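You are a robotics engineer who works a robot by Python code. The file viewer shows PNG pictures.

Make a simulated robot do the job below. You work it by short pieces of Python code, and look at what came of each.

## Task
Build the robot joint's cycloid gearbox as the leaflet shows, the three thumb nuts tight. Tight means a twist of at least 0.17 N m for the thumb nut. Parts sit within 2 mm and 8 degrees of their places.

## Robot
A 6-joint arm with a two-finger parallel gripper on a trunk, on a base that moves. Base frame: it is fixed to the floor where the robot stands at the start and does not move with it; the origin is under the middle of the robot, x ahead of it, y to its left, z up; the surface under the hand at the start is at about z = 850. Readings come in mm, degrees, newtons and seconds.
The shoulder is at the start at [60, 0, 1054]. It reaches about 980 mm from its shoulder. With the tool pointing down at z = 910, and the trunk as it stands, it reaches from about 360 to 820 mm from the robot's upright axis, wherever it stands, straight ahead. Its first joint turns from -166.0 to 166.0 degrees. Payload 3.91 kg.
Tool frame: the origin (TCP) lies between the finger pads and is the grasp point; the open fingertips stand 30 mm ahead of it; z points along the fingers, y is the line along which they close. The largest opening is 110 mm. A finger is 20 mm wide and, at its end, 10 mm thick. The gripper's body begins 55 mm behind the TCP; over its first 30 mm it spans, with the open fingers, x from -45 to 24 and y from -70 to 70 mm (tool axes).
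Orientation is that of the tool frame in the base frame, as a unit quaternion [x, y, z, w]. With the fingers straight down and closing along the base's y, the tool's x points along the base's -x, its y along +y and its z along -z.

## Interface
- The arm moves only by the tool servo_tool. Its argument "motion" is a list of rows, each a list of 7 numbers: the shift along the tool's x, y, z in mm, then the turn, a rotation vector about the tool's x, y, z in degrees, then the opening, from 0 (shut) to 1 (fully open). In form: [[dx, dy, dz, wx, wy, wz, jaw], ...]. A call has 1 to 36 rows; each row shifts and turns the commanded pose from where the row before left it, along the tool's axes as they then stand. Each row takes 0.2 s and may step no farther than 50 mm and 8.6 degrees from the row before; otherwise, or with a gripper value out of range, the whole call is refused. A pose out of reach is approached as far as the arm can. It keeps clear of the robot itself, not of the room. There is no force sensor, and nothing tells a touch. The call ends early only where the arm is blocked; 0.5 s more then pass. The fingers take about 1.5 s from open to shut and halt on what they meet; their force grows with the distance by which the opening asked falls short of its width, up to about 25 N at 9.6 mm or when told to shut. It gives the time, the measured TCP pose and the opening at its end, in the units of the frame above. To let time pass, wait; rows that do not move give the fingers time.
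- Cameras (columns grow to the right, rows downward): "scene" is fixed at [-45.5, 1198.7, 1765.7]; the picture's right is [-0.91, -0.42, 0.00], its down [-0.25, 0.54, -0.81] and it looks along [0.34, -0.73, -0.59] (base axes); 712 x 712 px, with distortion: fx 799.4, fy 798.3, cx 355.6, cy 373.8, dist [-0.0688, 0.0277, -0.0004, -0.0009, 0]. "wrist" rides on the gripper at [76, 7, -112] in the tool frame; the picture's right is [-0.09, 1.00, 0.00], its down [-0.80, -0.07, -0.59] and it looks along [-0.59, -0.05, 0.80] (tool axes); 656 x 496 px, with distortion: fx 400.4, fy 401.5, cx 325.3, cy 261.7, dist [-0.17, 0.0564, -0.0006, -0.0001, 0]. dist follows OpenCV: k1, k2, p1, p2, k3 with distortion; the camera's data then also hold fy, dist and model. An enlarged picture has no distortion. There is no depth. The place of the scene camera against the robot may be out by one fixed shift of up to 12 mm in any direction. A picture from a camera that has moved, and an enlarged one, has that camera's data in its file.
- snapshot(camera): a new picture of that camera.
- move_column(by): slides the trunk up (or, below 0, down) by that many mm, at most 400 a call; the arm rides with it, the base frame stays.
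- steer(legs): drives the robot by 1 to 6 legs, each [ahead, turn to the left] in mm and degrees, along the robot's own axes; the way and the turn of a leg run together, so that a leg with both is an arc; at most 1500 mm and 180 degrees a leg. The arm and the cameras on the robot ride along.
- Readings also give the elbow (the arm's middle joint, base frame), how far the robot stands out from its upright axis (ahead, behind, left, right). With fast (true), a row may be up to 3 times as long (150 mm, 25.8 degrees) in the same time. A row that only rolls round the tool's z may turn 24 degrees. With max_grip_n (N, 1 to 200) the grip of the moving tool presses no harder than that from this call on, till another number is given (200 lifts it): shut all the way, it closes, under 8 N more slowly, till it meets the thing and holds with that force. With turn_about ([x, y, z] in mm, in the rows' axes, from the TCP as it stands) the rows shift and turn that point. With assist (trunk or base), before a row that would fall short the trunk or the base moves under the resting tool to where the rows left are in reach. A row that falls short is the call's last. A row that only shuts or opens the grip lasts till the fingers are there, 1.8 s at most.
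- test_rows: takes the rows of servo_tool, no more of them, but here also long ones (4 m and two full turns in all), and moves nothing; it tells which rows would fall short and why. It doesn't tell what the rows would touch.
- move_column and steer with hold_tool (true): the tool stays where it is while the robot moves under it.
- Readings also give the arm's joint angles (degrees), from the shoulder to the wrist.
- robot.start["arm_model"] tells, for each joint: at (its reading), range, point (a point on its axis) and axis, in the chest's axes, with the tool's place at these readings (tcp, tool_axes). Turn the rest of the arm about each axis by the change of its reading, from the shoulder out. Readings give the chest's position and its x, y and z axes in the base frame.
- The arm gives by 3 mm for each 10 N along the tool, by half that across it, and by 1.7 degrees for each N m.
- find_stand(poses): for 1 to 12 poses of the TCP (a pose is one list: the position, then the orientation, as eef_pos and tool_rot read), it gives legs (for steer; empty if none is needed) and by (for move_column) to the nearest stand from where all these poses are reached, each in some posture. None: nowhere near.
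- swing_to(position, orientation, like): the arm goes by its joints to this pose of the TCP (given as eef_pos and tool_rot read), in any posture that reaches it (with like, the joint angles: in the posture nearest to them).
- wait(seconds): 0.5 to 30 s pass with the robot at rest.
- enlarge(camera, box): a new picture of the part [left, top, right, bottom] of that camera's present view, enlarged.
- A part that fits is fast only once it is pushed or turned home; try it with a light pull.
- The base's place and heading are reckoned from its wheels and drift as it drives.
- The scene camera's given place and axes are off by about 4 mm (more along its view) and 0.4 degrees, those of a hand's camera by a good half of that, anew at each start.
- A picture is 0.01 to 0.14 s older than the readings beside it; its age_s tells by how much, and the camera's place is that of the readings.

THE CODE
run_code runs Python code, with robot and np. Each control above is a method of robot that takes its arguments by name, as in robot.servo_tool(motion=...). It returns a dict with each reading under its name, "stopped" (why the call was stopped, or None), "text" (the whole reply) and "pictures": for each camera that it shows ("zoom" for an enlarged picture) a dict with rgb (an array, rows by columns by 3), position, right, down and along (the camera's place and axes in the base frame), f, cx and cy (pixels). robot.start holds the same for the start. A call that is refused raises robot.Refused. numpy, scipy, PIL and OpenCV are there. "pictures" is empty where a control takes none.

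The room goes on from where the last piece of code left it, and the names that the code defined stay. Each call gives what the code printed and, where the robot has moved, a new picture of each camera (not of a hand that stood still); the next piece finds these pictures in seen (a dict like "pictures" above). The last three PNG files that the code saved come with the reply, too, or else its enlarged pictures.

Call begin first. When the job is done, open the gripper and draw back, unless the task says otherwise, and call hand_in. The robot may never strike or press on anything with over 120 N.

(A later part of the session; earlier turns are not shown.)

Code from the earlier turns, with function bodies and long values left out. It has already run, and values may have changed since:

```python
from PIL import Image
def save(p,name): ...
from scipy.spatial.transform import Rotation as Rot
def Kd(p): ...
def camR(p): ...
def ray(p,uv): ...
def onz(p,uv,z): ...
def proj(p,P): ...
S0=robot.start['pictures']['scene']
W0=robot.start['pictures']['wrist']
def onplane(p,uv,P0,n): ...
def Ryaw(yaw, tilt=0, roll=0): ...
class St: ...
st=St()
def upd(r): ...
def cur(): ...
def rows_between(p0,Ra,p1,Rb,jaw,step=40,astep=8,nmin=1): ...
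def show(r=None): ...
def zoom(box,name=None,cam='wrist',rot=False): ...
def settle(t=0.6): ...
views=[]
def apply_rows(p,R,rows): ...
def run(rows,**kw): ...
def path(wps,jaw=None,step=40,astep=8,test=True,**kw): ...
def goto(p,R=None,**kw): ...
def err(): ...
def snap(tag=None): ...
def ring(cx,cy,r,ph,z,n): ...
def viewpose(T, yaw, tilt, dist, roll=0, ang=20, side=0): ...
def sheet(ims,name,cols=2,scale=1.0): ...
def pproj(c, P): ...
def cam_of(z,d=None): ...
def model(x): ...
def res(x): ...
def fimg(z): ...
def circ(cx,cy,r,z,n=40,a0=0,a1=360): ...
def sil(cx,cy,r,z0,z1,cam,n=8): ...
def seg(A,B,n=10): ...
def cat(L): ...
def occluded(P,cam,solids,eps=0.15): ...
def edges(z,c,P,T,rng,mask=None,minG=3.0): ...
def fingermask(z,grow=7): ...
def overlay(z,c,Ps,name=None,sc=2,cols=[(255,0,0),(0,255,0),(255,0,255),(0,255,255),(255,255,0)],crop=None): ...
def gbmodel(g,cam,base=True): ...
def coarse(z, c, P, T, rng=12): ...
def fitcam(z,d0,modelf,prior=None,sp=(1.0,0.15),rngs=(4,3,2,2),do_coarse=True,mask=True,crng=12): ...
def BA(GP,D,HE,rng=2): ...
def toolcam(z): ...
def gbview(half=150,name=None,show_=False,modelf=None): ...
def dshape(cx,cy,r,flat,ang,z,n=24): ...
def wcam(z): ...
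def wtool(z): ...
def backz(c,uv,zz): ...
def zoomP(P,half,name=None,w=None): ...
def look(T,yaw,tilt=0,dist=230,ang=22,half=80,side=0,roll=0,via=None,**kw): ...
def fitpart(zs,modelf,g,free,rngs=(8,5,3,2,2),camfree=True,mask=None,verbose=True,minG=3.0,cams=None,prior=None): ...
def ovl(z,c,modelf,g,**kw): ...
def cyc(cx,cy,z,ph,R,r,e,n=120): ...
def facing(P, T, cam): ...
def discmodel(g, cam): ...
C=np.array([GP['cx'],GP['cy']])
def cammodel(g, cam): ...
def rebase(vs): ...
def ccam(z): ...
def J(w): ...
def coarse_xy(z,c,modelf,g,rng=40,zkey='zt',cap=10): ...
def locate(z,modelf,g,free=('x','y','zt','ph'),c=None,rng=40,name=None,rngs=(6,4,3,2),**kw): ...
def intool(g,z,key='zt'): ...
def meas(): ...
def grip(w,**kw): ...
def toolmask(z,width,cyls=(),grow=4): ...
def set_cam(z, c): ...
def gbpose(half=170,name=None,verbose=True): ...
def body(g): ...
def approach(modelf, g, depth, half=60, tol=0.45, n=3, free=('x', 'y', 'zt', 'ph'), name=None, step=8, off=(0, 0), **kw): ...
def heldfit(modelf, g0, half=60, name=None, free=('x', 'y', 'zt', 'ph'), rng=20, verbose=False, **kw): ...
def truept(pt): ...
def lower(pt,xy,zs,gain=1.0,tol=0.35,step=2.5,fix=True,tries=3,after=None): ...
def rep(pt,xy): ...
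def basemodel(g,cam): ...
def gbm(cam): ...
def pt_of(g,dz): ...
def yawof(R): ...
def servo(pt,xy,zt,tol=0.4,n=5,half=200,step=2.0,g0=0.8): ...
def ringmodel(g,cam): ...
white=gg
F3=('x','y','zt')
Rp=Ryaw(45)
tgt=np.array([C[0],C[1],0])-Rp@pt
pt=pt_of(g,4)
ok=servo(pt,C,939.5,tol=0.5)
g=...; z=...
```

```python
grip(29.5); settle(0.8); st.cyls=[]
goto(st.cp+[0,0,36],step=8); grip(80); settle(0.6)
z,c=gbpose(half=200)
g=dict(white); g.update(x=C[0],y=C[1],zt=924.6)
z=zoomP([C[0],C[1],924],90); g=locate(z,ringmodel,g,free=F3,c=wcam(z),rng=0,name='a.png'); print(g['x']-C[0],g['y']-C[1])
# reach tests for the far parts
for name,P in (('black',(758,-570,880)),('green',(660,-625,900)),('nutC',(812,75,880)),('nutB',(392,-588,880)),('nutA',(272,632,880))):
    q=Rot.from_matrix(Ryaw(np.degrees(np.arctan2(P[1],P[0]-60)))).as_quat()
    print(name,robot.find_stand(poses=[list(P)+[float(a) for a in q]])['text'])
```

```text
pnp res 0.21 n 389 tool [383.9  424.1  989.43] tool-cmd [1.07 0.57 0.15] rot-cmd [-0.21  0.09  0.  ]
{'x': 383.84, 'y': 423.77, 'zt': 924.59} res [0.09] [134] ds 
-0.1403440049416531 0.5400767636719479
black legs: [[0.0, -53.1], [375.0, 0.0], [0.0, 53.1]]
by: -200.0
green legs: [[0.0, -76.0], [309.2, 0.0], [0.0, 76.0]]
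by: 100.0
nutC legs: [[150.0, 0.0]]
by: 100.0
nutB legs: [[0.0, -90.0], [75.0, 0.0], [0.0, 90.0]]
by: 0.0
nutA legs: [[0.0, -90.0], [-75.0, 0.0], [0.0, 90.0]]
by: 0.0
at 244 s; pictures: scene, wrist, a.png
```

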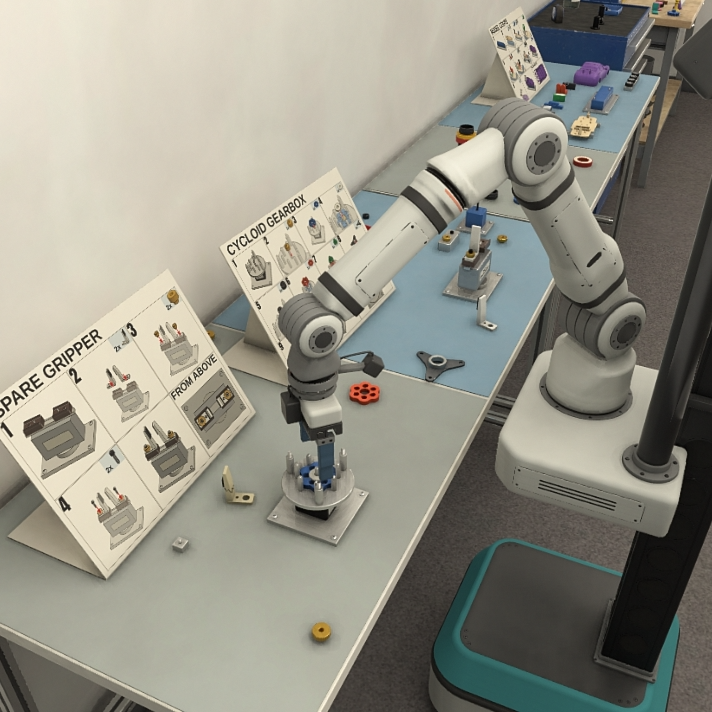

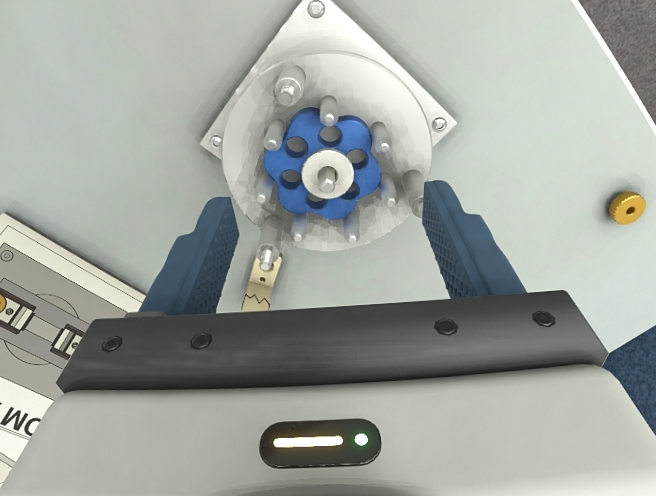

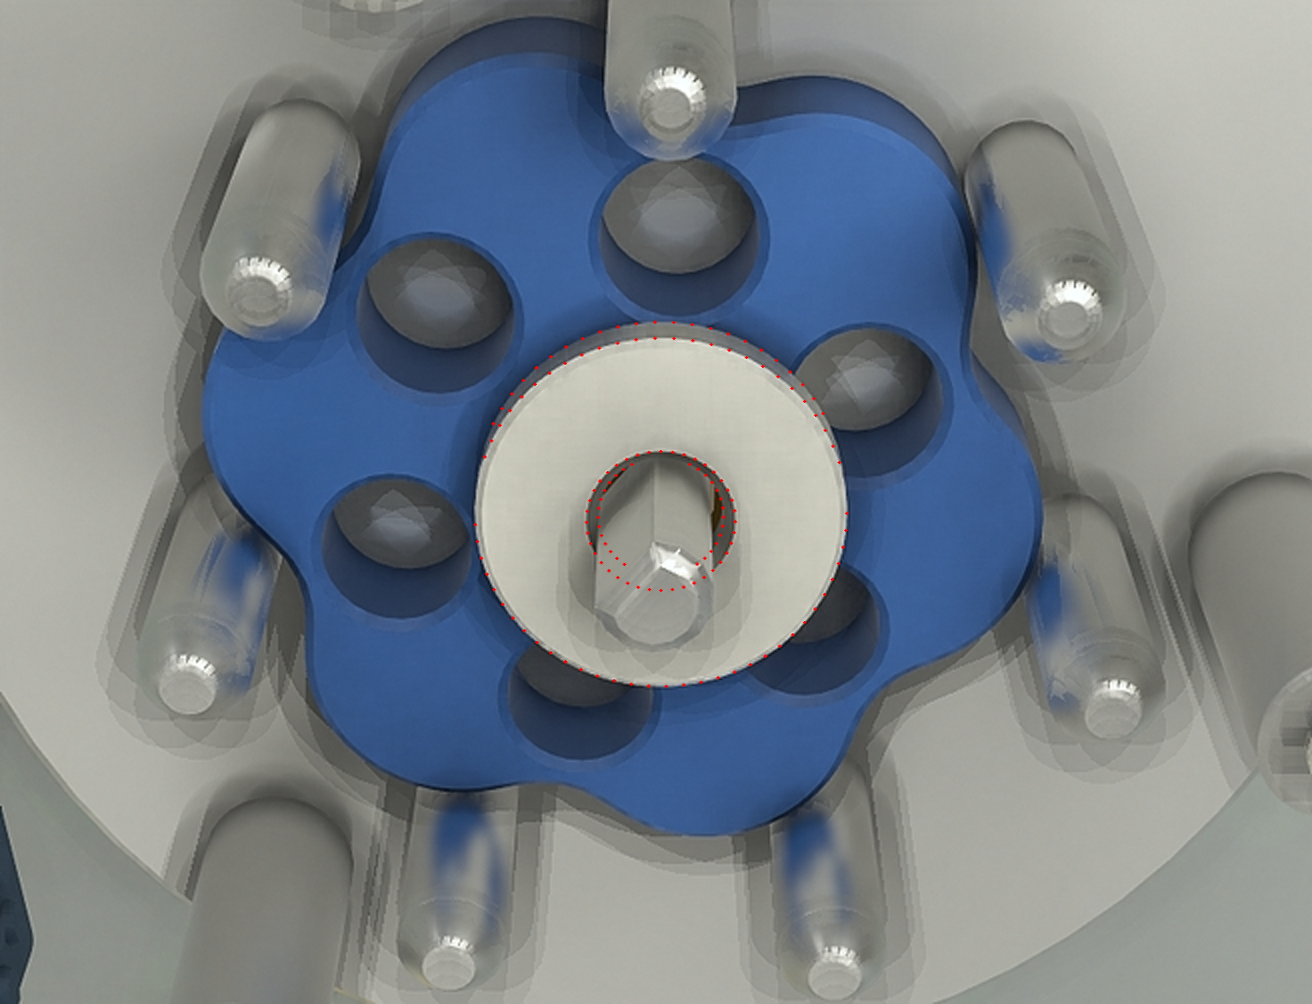

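```python
zoom([412,412,712,712],'a.png',cam='scene'); zoom([440,220,700,480],'b.png',cam='scene')
print(st.r['text'])
for zz in (780,820,860,900): print(zz,onz(S0,[(505,425),(545,352),(685,480),(497,470)],zz).round().tolist())
for zz in (200,250,300,350): print(zz,onz(S0,[(497,541),(432,660),(470,565),(680,640)],zz).round().tolist())
```

```text
time: 244.3
eef_pos: [384.5, 426.3, 989.4]
tool_rot: [-0.382, 0.924, -0.001, -0.001]
width: 79.5
joint angles: [-52.8, 27.6, 0.0, 100.1, -0.1, 52.5, 7.8]
elbow: [194.0, 174.3, 1390.0]
trunk travel left (down, up): [-479.0, 131.0]
robot x, y, heading: [1.0, -1.4, -0.0]
stands out: [441.0, 260.0, 485.0, 263.0]
chest position: [0.6, -0.4, 1054.0]
chest axes: [[1.0, 0.0, -0.0001], [0.0, 1.0, -0.0001], [0.0001, 0.0001, 1.0]]
780 [[191.0, 7.0, 780.0], [182.0, -271.0, 780.0], [-147.0, 20.0, 780.0], [168.0, 135.0, 780.0]]
820 [[181.0, 55.0, 820.0], [173.0, -211.0, 820.0], [-143.0, 68.0, 820.0], [159.0, 179.0, 820.0]]
860 [[172.0, 104.0, 860.0], [163.0, -151.0, 860.0], [-139.0, 116.0, 860.0], [151.0, 222.0, 860.0]]
900 [[162.0, 152.0, 900.0], [154.0, -92.0, 900.0], [-135.0, 164.0, 900.0], [142.0, 265.0, 900.0]]
200 [[215.0, -231.0, 200.0], [243.0, 172.0, 200.0], [253.0, -125.0, 200.0], [-262.0, -113.0, 200.0]]
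250 [[206.0, -185.0, 250.0], [233.0, 205.0, 250.0], [243.0, -83.0, 250.0], [-255.0, -71.0, 250.0]]
300 [[198.0, -140.0, 300.0], [224.0, 237.0, 300.0], [234.0, -41.0, 300.0], [-248.0, -29.0, 300.0]]
350 [[190.0, -94.0, 350.0], [215.0, 270.0, 350.0], [224.0, 1.0, 350.0], [-241.0, 13.0, 350.0]]
at 244 s; pictures: a.png, b.png
```

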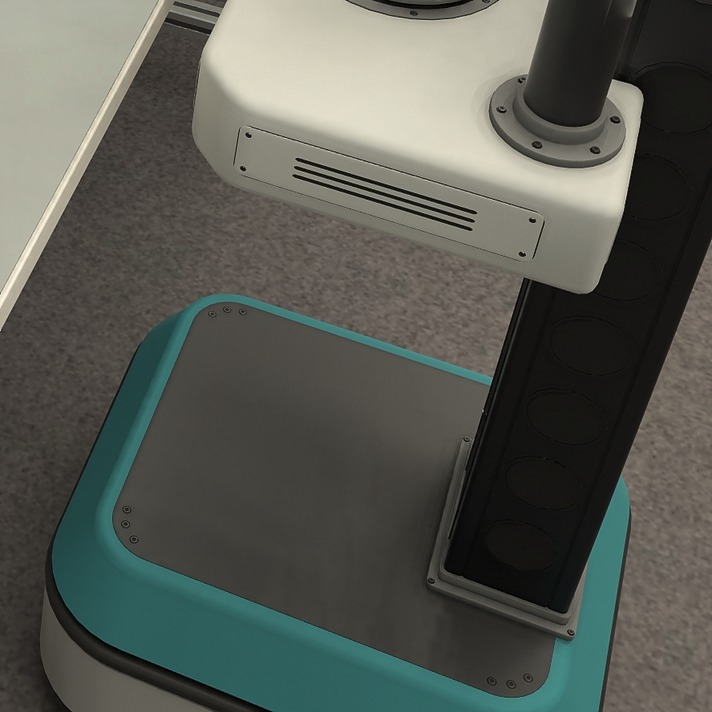

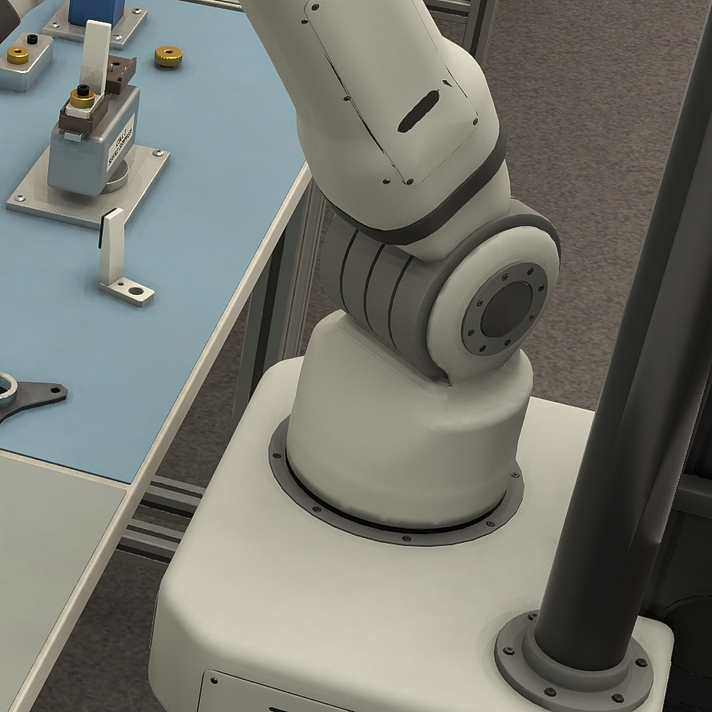

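```python
goto([384,423,1060],step=30)
r=upd(robot.move_column(by=128)); settle(0.8); st.cp=st.cp+[0,0,128]; show(); print(err(), st.r['chest position'])
path([([520,260,1210],Ryaw(0)),([640,170,1215],Ryaw(-50)),([725,150,1205],Ryaw(-90))],jaw=J(40),step=30); settle(0.8); show(); print(err())
w=snap(); z=zoomP([812,75,858],200,'a.png')
```

```text
t 248.2 pos [ 383.8  424.8 1186.2] yaw 44.92 z [-0.001, -0.003, -1.0] w 79.5 J [-52.7, 22.9, 0.0, 95.6, -0.1, 61.7, 7.7] stopped None
(array([-0.2,  1.8, -1.8]), array([-0.15,  0.06, -0.08])) [-0.0, 0.1, 1181.1]
t 253.5 pos [ 724.9  153.  1205.3] yaw -89.92 z [-0.003, -0.003, -1.0] w 40.4 J [-12.9, 45.6, 0.0, 53.9, 0.0, 80.7, 102.8] stopped None
(array([-0.1,  3. ,  0.3]), array([-0.16,  0.16,  0.08]))
at 253 s; pictures: scene, wrist, a.png
```

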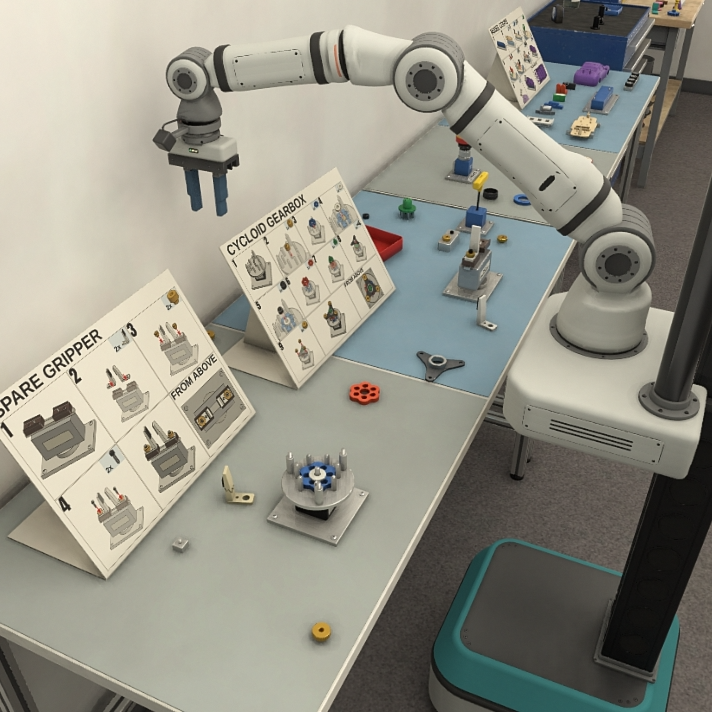

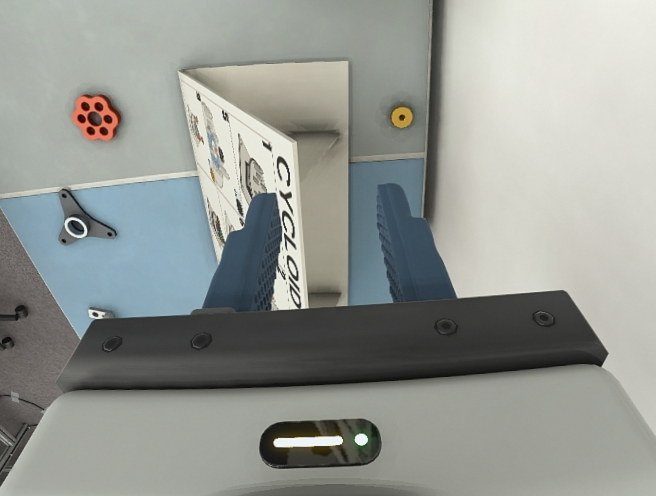

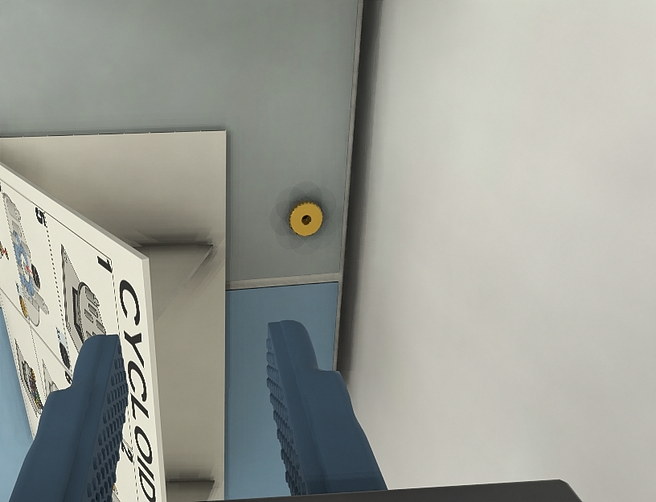

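```python
c=wcam(z)
print('nut',backz(c,(306,219),858),'dia',np.linalg.norm(np.subtract(*backz(c,[(289,219),(324,219)],858))))
print('flap',backz(c,[(226,131),(226,480),(0,137)],850))
print('edge',backz(c,[(362,5),(337,360)],848))
print('strut',backz(c,[(212,246),(135,244),(213,483)],851))
print('top',backz(c,[(146,258),(162,495)],1108))
def tri(rays):
    A=np.zeros((3,3));b=np.zeros(3)
    for o,v in rays:
        v=v/np.linalg.norm(v); M=np.eye(3)-np.outer(v,v); A+=M; b+=M@o
    return np.linalg.solve(A,b)
def zray(c,uv): return c[0],c[1]@np.array([(uv[0]-c[3])/c[2],(uv[1]-c[4])/c[2],1])
print('top corner',tri([zray(c,(144,257)),(S0['position'],ray(S0,(219,247))[0])]))
print('scene vs wrist, red',onz(S0,(364,392),857.5),'gb',onz(S0,(317.5,468),938))
zA=zoom([400,0,656,330],'a.png'); zA.update({k:w[k] for k in ('tcp','R','cp','cR','J')}); wA=w
```

```text
nut [807.44  92.44 858.  ] dia 27.202522355836262
flap [[ 748.57  157.64  850.  ]
 [ 733.05 -177.28  850.  ]
 [ 583.36  167.13  850.  ]]
edge [[840.84 224.17 848.  ]
 [842.02 -40.91 848.  ]]
strut [[ 733.33   74.92  851.  ]
 [ 671.23   81.57  851.  ]
 [ 718.97 -179.55  851.  ]]
top [[ 707.2   159.18 1108.  ]
 [ 699.86   39.69 1108.  ]]
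top corner [ 704.95  160.41 1119.38]
scene vs wrist, red [439.25 118.15 857.5 ] gb [381.79 415.68 938.  ]
at 253 s; pictures: a.png
```

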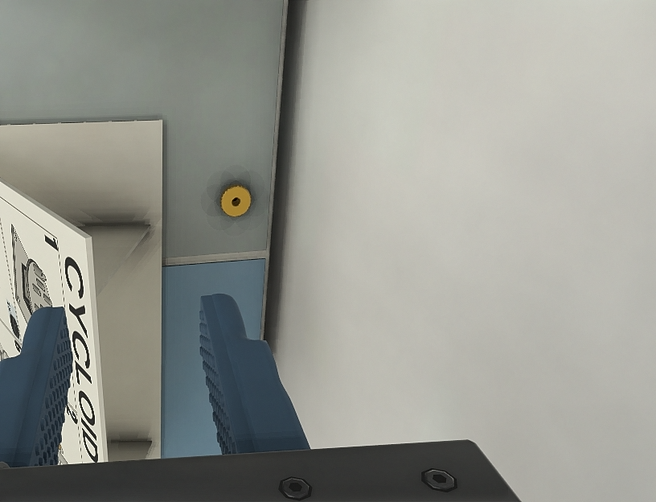

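```python
path([([640,200,1260],Ryaw(-40)),([560,380,1300],Ryaw(30,-10)),([560,450,1320],Ryaw(75,-25))],jaw=1.0,step=35); settle(0.8); show()
w=snap(); z=zoom([60,0,460,300],'a.png'); z.update({k:w[k] for k in ('tcp','R','cp','cR','J')})
```

```text
t 259.2 pos [ 560.2  451.6 1319.6] yaw 75.05 z [0.106, 0.404, -0.909] w 109.7 J [-37.6, 29.8, 0.0, 66.6, 16.5, 64.4, -42.2] stopped None
at 259 s; pictures: scene, wrist, a.png
```

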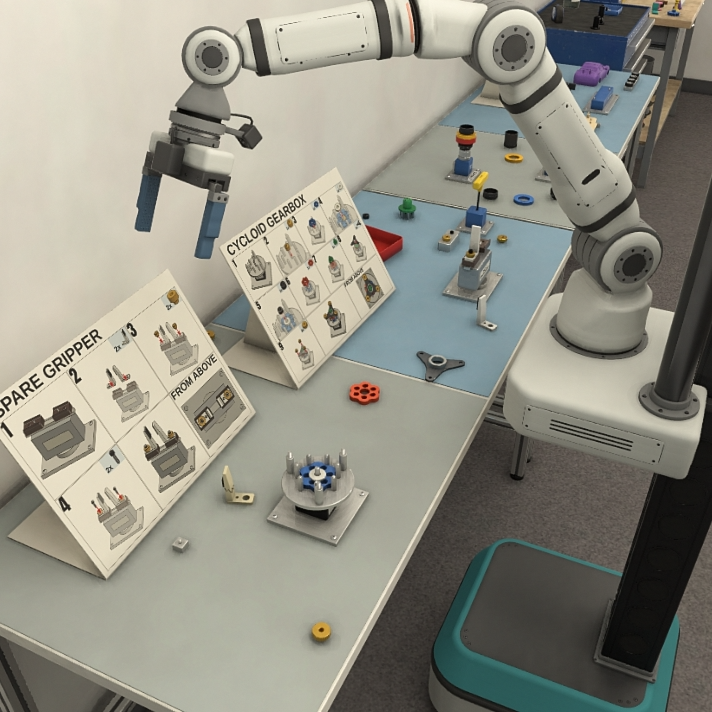

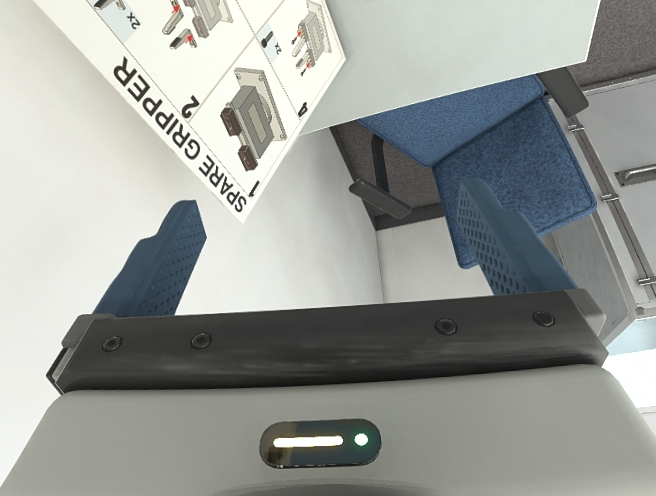

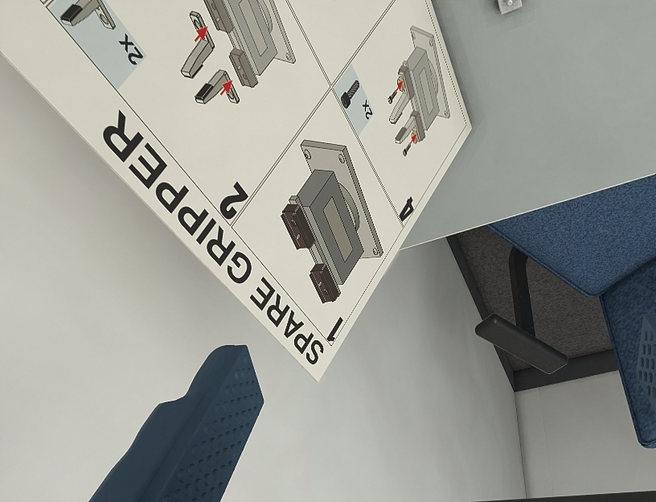

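```python
z=zoom([315,110,415,240],'a.png'); z.update({k:w[k] for k in ('tcp','R','cp','cR','J')})
Image.fromarray(np.clip((z['rgb']/255.)**0.55*255,0,255).astype(np.uint8)).save('a.png'); print(z['rgb'].shape)
```

```text
(502, 656, 3)
at 259 s; pictures: a.png
```

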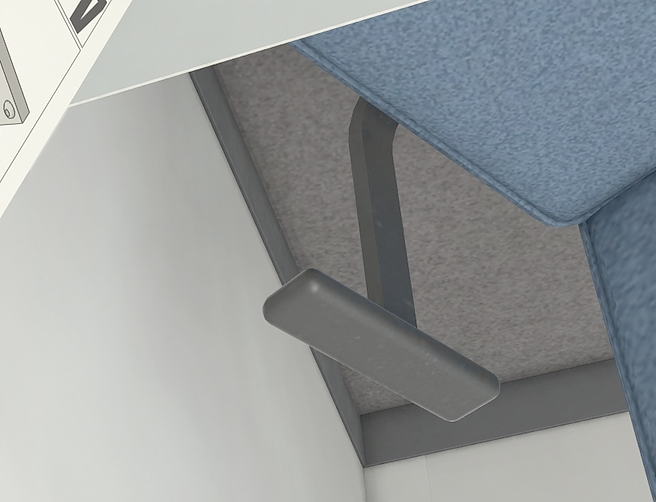

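```python
c=wcam(z)
print(backz(c,[(212,66),(299,272),(359,414)],0))
for h in (80,100,120): print(h,backz(c,[(188,72),(282,283),(362,467)],h).round().tolist())
print(backz(c,[(100,99),(280,46)],848))
```

```text
[[ 848.03 1546.74    0.  ]
 [ 847.03 1941.65   -0.  ]
 [ 846.05 2311.46    0.  ]]
80 [[857.0, 1475.0, 80.0], [856.0, 1862.0, 80.0], [856.0, 2344.0, 80.0]]
100 [[852.0, 1458.0, 100.0], [850.0, 1839.0, 100.0], [851.0, 2313.0, 100.0]]
120 [[847.0, 1441.0, 120.0], [845.0, 1816.0, 120.0], [846.0, 2282.0, 120.0]]
[[706.7  806.99 848.  ]
 [617.98 807.24 848.  ]]
at 259 s; pictures: none, as the robot has not moved
```

```python
HV=[]
def handview(yaw,jaw):
    goto([500,450,1230],Ryaw(yaw),jaw=jaw,step=35); settle(0.8)
    u,v=proj(S0,[500,450,1330]); z=zoom([u-130,max(v-130,0),u+130,max(v-130,0)+260],cam='scene'); z['tcp'],z['R']=cur(); z['J']=st.r['joint angles']; z['elbow']=st.r['elbow']; HV.append(z); return z
z1=handview(36,J(40)); z2=handview(126,J(40))
save(z1,'a.png'); save(z2,'b.png'); print(z1['J'],z1['elbow'],z1['f'])
```

```text
[-45.8, 35.4, 0.0, 68.3, -0.1, 76.2, 9.8] [244.8, 189.4, 1485.2] 2153.2
at 265 s; pictures: scene, wrist, a.png, b.png
```

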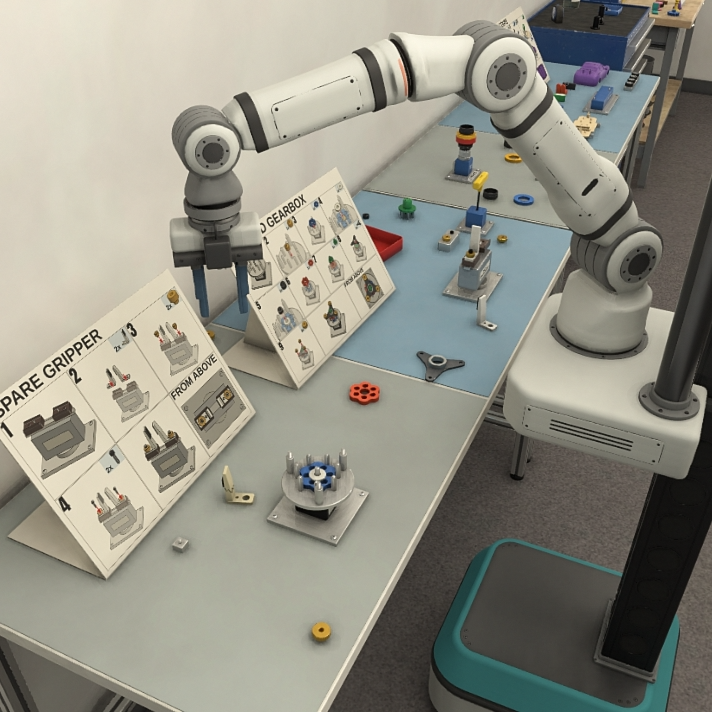

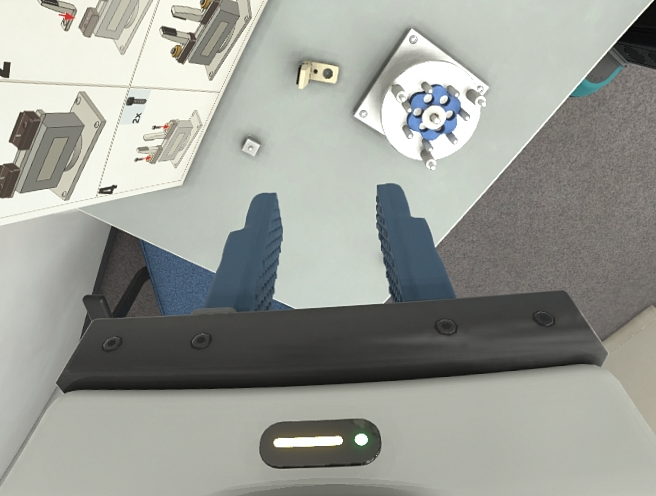

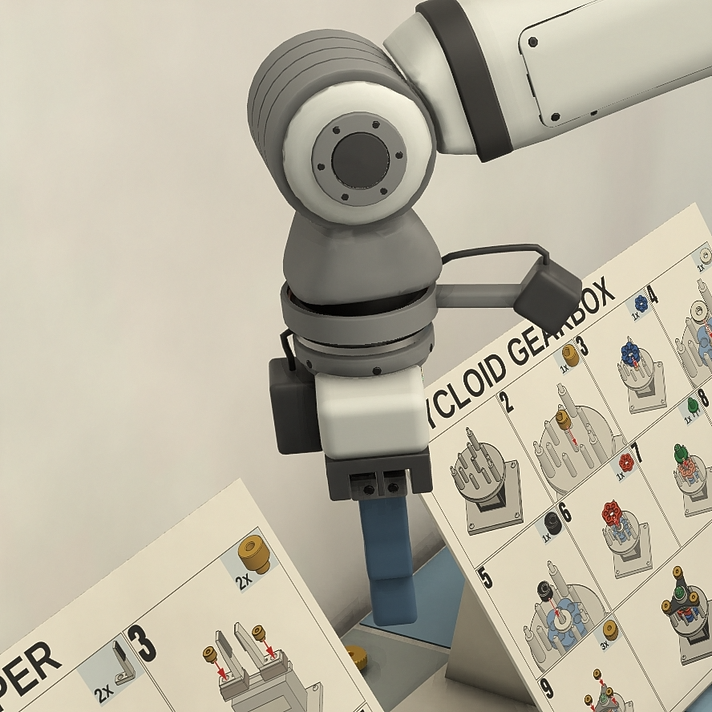

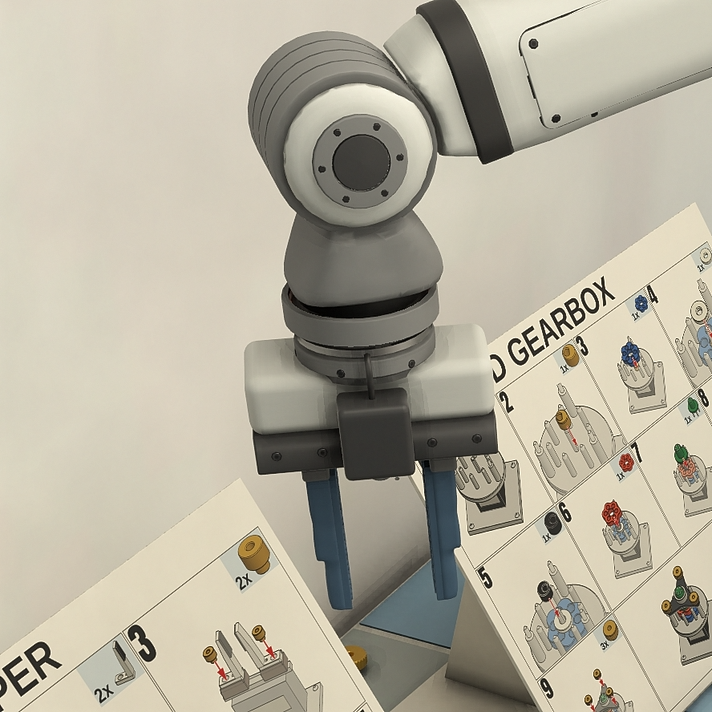

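```python
path([([400,500,1200],Ryaw(60)),([200,560,1150],Ryaw(0)),([-40,540,1080],Ryaw(-40,-22))],jaw=1.0,step=35); settle(0.8); show()
w=snap(); z=zoom([130,0,530,300],'a.png'); z.update({k:w[k] for k in ('tcp','R','cp','cR','J')})
c=wcam(z); im=np.clip((z['rgb']/255.)**0.7*255,0,255).astype(np.uint8); zz=dict(z); zz['rgb']=im
overlay(zz,c,[cat([seg((260,-263,h),(500,-263,h)),seg((500,-263,h),(500,263,h),20),seg((260,263,h),(500,263,h))])[0] for h in (0,300)],'a.png')
zs_=zoom([490,290,712,512],'b.png',cam='scene')
```

```text
t 271.6 pos [ -41.1  540.9 1079.8] yaw -39.93 z [0.291, -0.244, -0.925] w 110.2 J [-105.2, 41.1, 0.0, 85.2, -13.2, 72.7, 151.1] stopped None
at 272 s; pictures: scene, wrist, a.png, b.png
```

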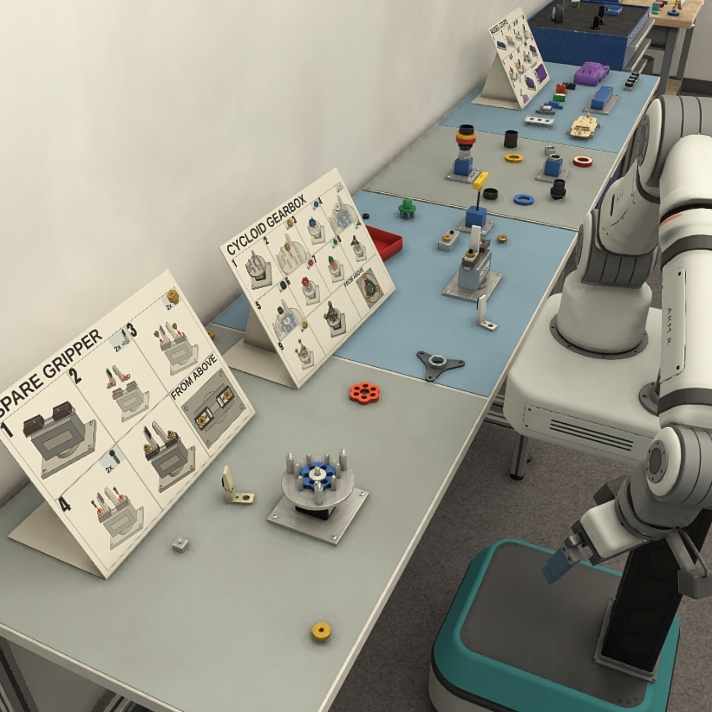

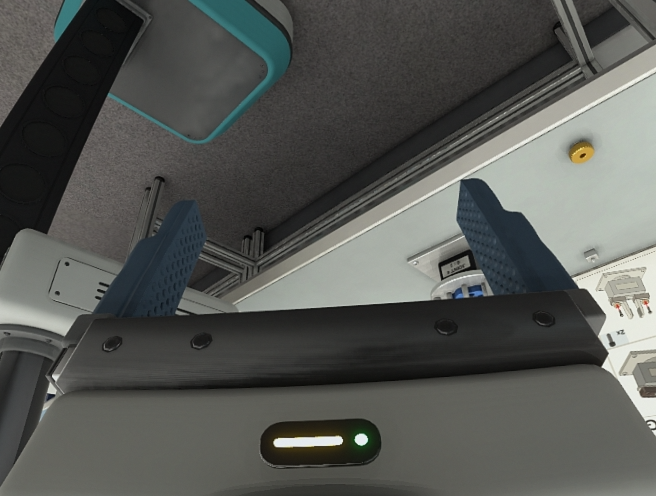

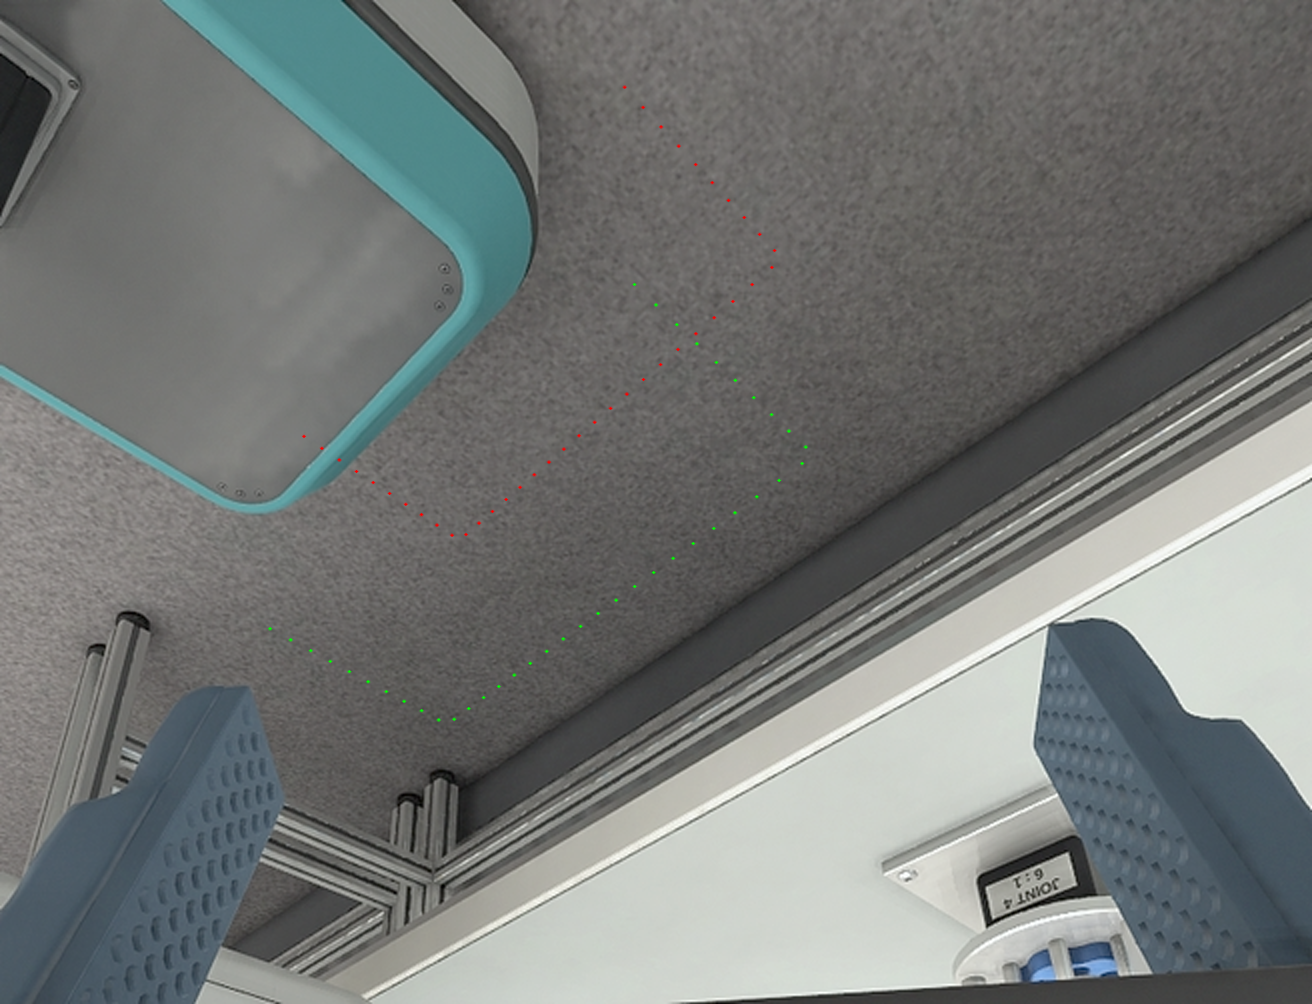

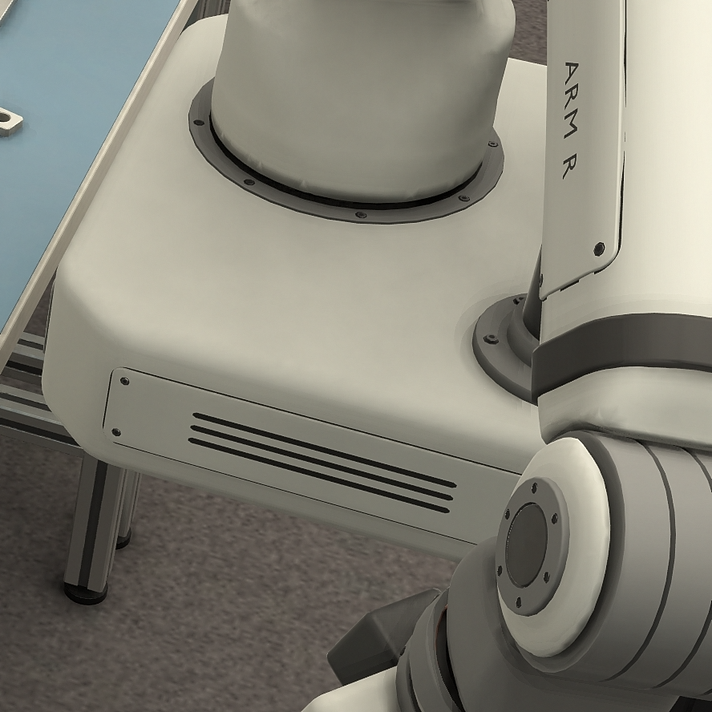

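```python
z=zoom([0,150,260,350],'a.png'); z.update({k:w[k] for k in ('tcp','R','cp','cR','J')}); c=wcam(z)
for yy in (130,150,170,190):
    print(yy,'scene bottom edge',[onplane(zs_,uv,(0,yy,0),(0,1,0)).round().tolist() for uv in [(250,503),(450,555),(124,381),(116,432),(44,370)]])
print('column',[onplane(S0,uv,(0,yy,0),(0,1,0)).round().tolist() for yy in (50,70) for uv in [(607,660),(640,515)]])
```

```text
130 scene bottom edge [[53.0, 130.0, 871.0], [-51.0, 130.0, 873.0], [130.0, 130.0, 929.0], [130.0, 130.0, 893.0], [173.0, 130.0, 922.0]]
150 scene bottom edge [[51.0, 150.0, 887.0], [-51.0, 150.0, 890.0], [126.0, 150.0, 944.0], [126.0, 150.0, 910.0], [169.0, 150.0, 937.0]]
170 scene bottom edge [[49.0, 170.0, 904.0], [-51.0, 170.0, 907.0], [123.0, 170.0, 960.0], [123.0, 170.0, 926.0], [165.0, 170.0, 953.0]]
190 scene bottom edge [[48.0, 190.0, 921.0], [-51.0, 190.0, 923.0], [120.0, 190.0, 976.0], [120.0, 190.0, 942.0], [161.0, 190.0, 969.0]]
column [[-115.0, 50.0, 253.0], [-90.0, 50.0, 694.0], [-113.0, 70.0, 280.0], [-90.0, 70.0, 713.0]]
at 272 s; pictures: a.png
```

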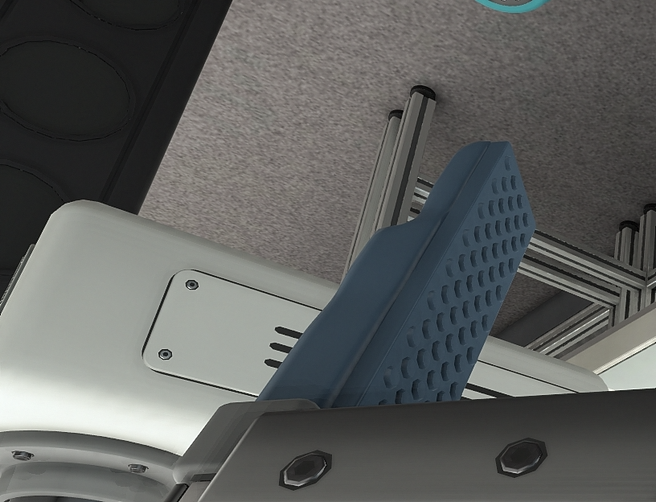

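```python
for yy in (130,150,170,190,210):
    print(yy,[onplane(dict(position=c[0],right=c[1][:,0],down=c[1][:,1],along=c[1][:,2],f=c[2],cx=c[3],cy=c[4]),uv,(0,yy,0),(0,1,0)).round().tolist() for uv in [(140,214),(335,287),(192,285),(166,354),(590,377)]])
c0=(W0['position'],camR(W0))
print('white finger part',onz(W0,[(474,22),(492,27),(461,62),(497,80)],853).round().tolist(), onz(W0,[(472,72),(497,78)],912).round().tolist())
```

```text
130 [[-98.0, 130.0, 884.0], [1.0, 130.0, 888.0], [-65.0, 130.0, 914.0], [-65.0, 130.0, 954.0], [176.0, 130.0, 891.0]]
150 [[-99.0, 150.0, 896.0], [-5.0, 150.0, 899.0], [-68.0, 150.0, 924.0], [-68.0, 150.0, 962.0], [163.0, 150.0, 902.0]]
170 [[-100.0, 170.0, 907.0], [-10.0, 170.0, 910.0], [-71.0, 170.0, 934.0], [-71.0, 170.0, 970.0], [151.0, 170.0, 913.0]]
190 [[-102.0, 190.0, 918.0], [-15.0, 190.0, 921.0], [-73.0, 190.0, 944.0], [-73.0, 190.0, 979.0], [139.0, 190.0, 923.0]]
210 [[-103.0, 210.0, 929.0], [-21.0, 210.0, 932.0], [-76.0, 210.0, 954.0], [-76.0, 210.0, 987.0], [126.0, 210.0, 934.0]]
white finger part [[289.0, -201.0, 853.0], [295.0, -182.0, 853.0], [328.0, -211.0, 853.0], [348.0, -171.0, 853.0]] [[326.0, -219.0, 912.0], [332.0, -194.0, 912.0]]
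at 272 s; pictures: none, as the robot has not moved
```

```python
st.dM=np.eye(3); st.dt=np.zeros(3)
def cur():
    return st.dM@np.array(st.r['eef_pos'],float)+st.dt, st.dM@Rot.from_quat(st.r['tool_rot']).as_matrix()
def fixpic(p):
    p['position']=st.dM@np.array(p['position'],float)+st.dt
    for k in ('right','down','along'): p[k]=st.dM@np.array(p[k],float)
    return p
def zoom(box,name=None,cam='wrist',rot=False):
    r=robot.enlarge(camera=cam,box=[int(round(b)) for b in box]); z=r['pictures']['zoom']
    if cam=='wrist': fixpic(z)
    if name: Image.fromarray(z['rgb'][::-1,::-1] if rot else z['rgb']).save(name)
    return z
def snap(tag=None):
    r=robot.snapshot(camera='wrist'); w=fixpic(r['pictures']['wrist'])
    w['tcp'],w['R']=cur(); w['cp']=st.cp.copy(); w['cR']=st.cR.copy(); w['tag']=tag; w['J']=st.r['joint angles']
    views.append(w); return w
def basepose():
    x,y,h=st.r['robot x, y, heading']; return np.array([x,y,0.]),Rot.from_euler('z',h,degrees=True).as_matrix()
def drive(legs):
    b0,B0=basepose(); r=upd(robot.steer(legs=legs)); print('stopped',r['stopped']); settle(0.8); b1,B1=basepose()
    M=B1@B0.T; p=st.dM.T@(st.cp-st.dt); p=M@(p-b0)+b1; st.cp=st.dM@p+st.dt; st.cR=st.dM@M@st.dM.T@st.cR
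    print(st.r['robot x, y, heading'],'err',err(),st.r['chest position'])
path([([200,540,1150],Ryaw(0)),([400,330,1220],Ryaw(10)),([400,130,1250],Ryaw(0))],jaw=J(60),step=35); settle(0.5)
drive([[0,7],[130,0]])
```

```text
stopped None
[128.5, 16.9, 6.7] err (array([ 0.56, -1.15, -1.1 ]), array([ 0.01, -0.11, -0.05])) [128.3, 16.4, 1182.0]
at 280 s; pictures: scene, wrist
```

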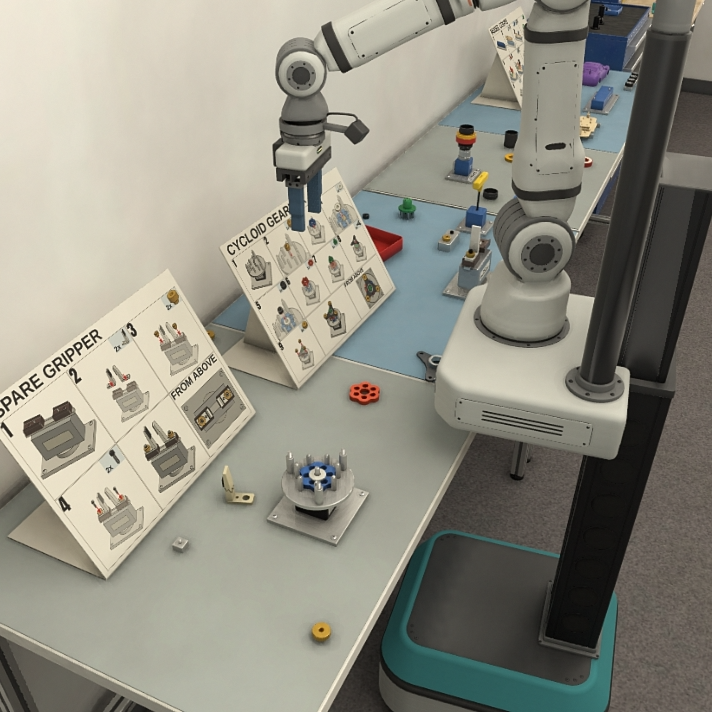

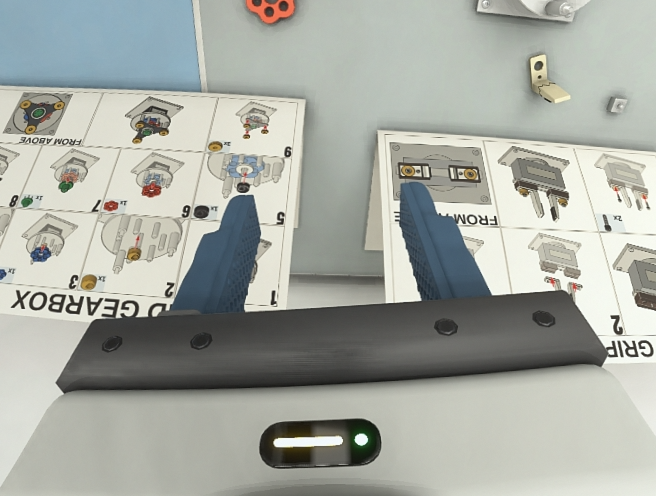

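```python
path([([560,0,1250],Ryaw(-40)),([520,-170,1240],Ryaw(-110)),([450,-250,1220],Ryaw(-178))],jaw=1.0,step=35); settle(0.8); show()
w=snap(); z=zoom([130,20,530,300]); z.update({k:w[k] for k in ('tcp','R','cp','cR','J')}); c=wcam(z)
b,B=basepose()
def chestline(adv,zz,hw=185): 
    P=cat([seg((-150,-hw,0),(175,-hw,0),30),seg((175,-hw,0),(175,hw,0),30)])[0]+[adv,0,0]
    return P@B.T+b+[0,0,zz]
overlay(z,c,[chestline(0,1000),chestline(130,915),chestline(0,915)],'a.png')
```

```text
t 286.2 pos [ 451.2 -251.3 1220.8] yaw -178.28 z [0.006, -0.004, -1.0] w 110.0 J [53.0, 0.4, 0.0, 120.2, 0.1, 58.9, 131.9] stopped None
at 286 s; pictures: scene, wrist, a.png
```

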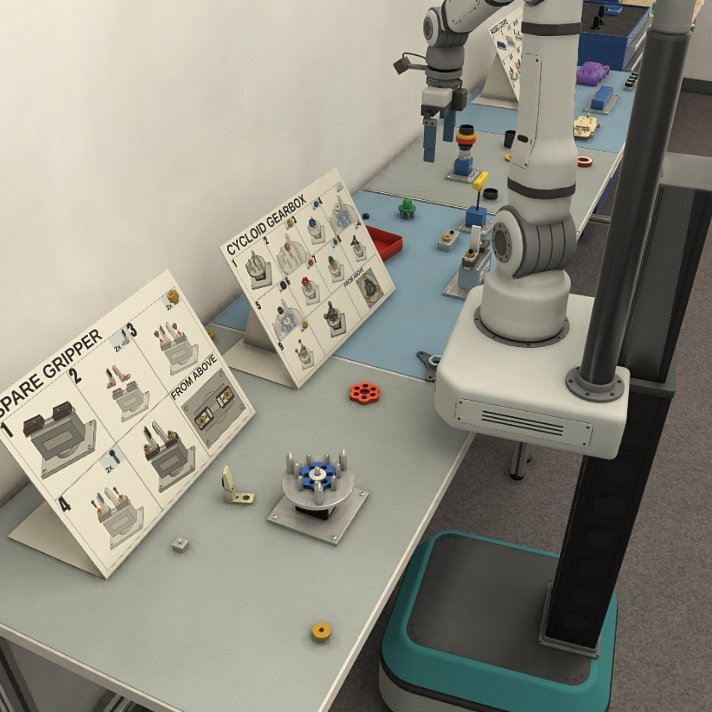

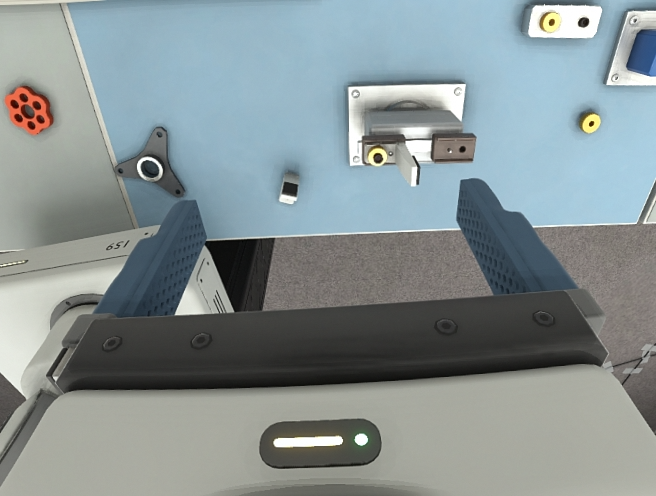

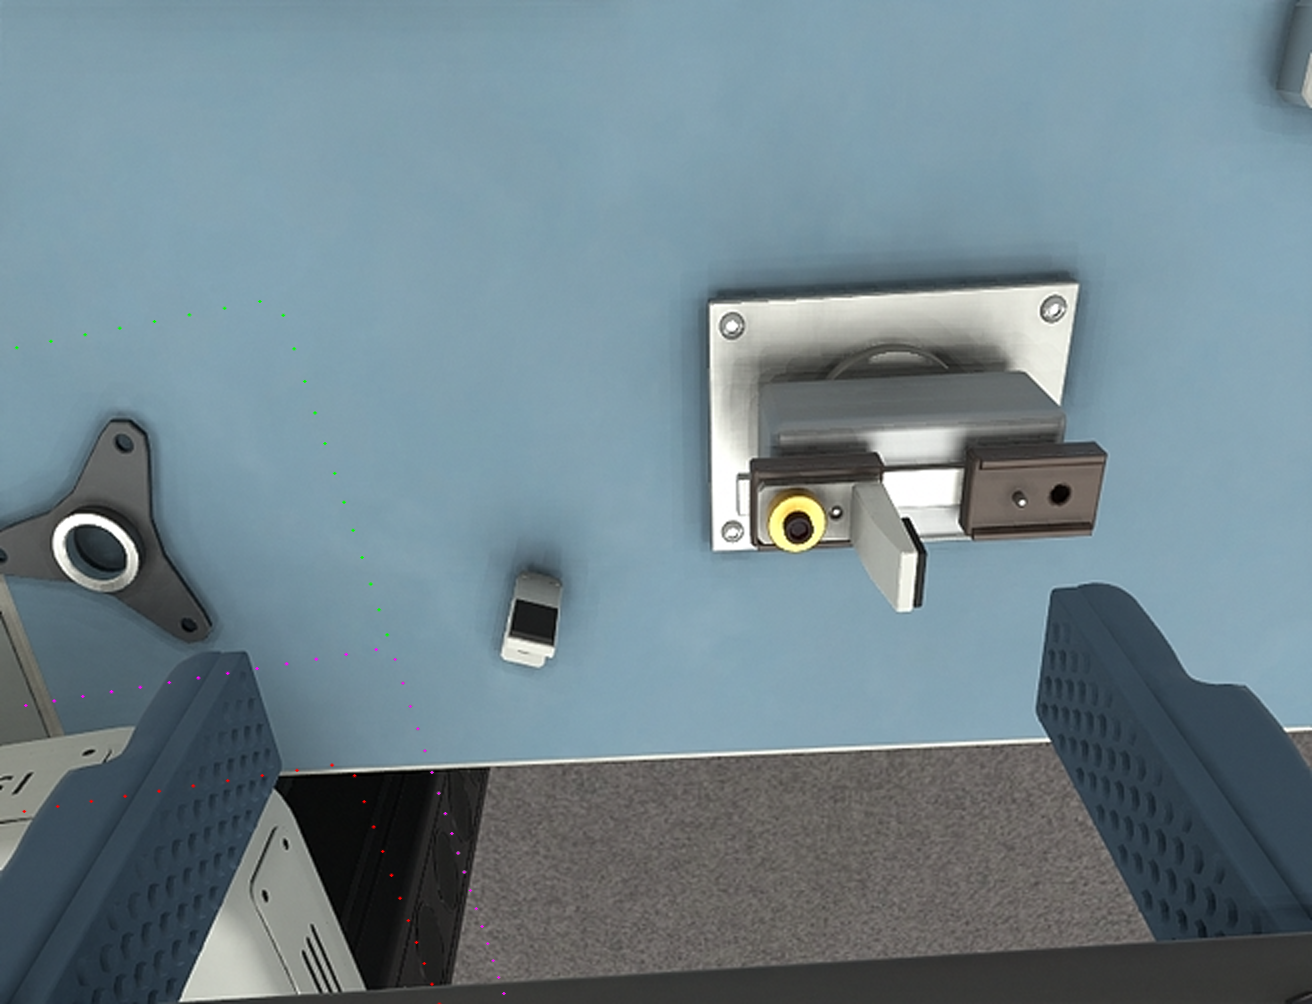

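```python
goto([440,-290,1230],Ryaw(-70),step=35)
drive([[130,0]])
goto([660,-500,1130],Ryaw(-50),step=30); settle(0.8); show()
w=snap(); z=zoomP([710,-590,870],170,'a.png')
```

```text
stopped None
[254.5, 33.6, 6.9] err (array([ 2.73, -3.39,  0.7 ]), array([-0.16, -0.03, -0.25])) [256.5, 30.2, 1181.5]
t 294.9 pos [ 660.4 -503.1 1131.2] yaw -50.57 z [0.001, 0.002, -1.0] w 110.0 J [64.3, 41.0, 0.0, 74.2, 0.1, 64.9, -7.1] stopped None
at 295 s; pictures: scene, wrist, a.png
```

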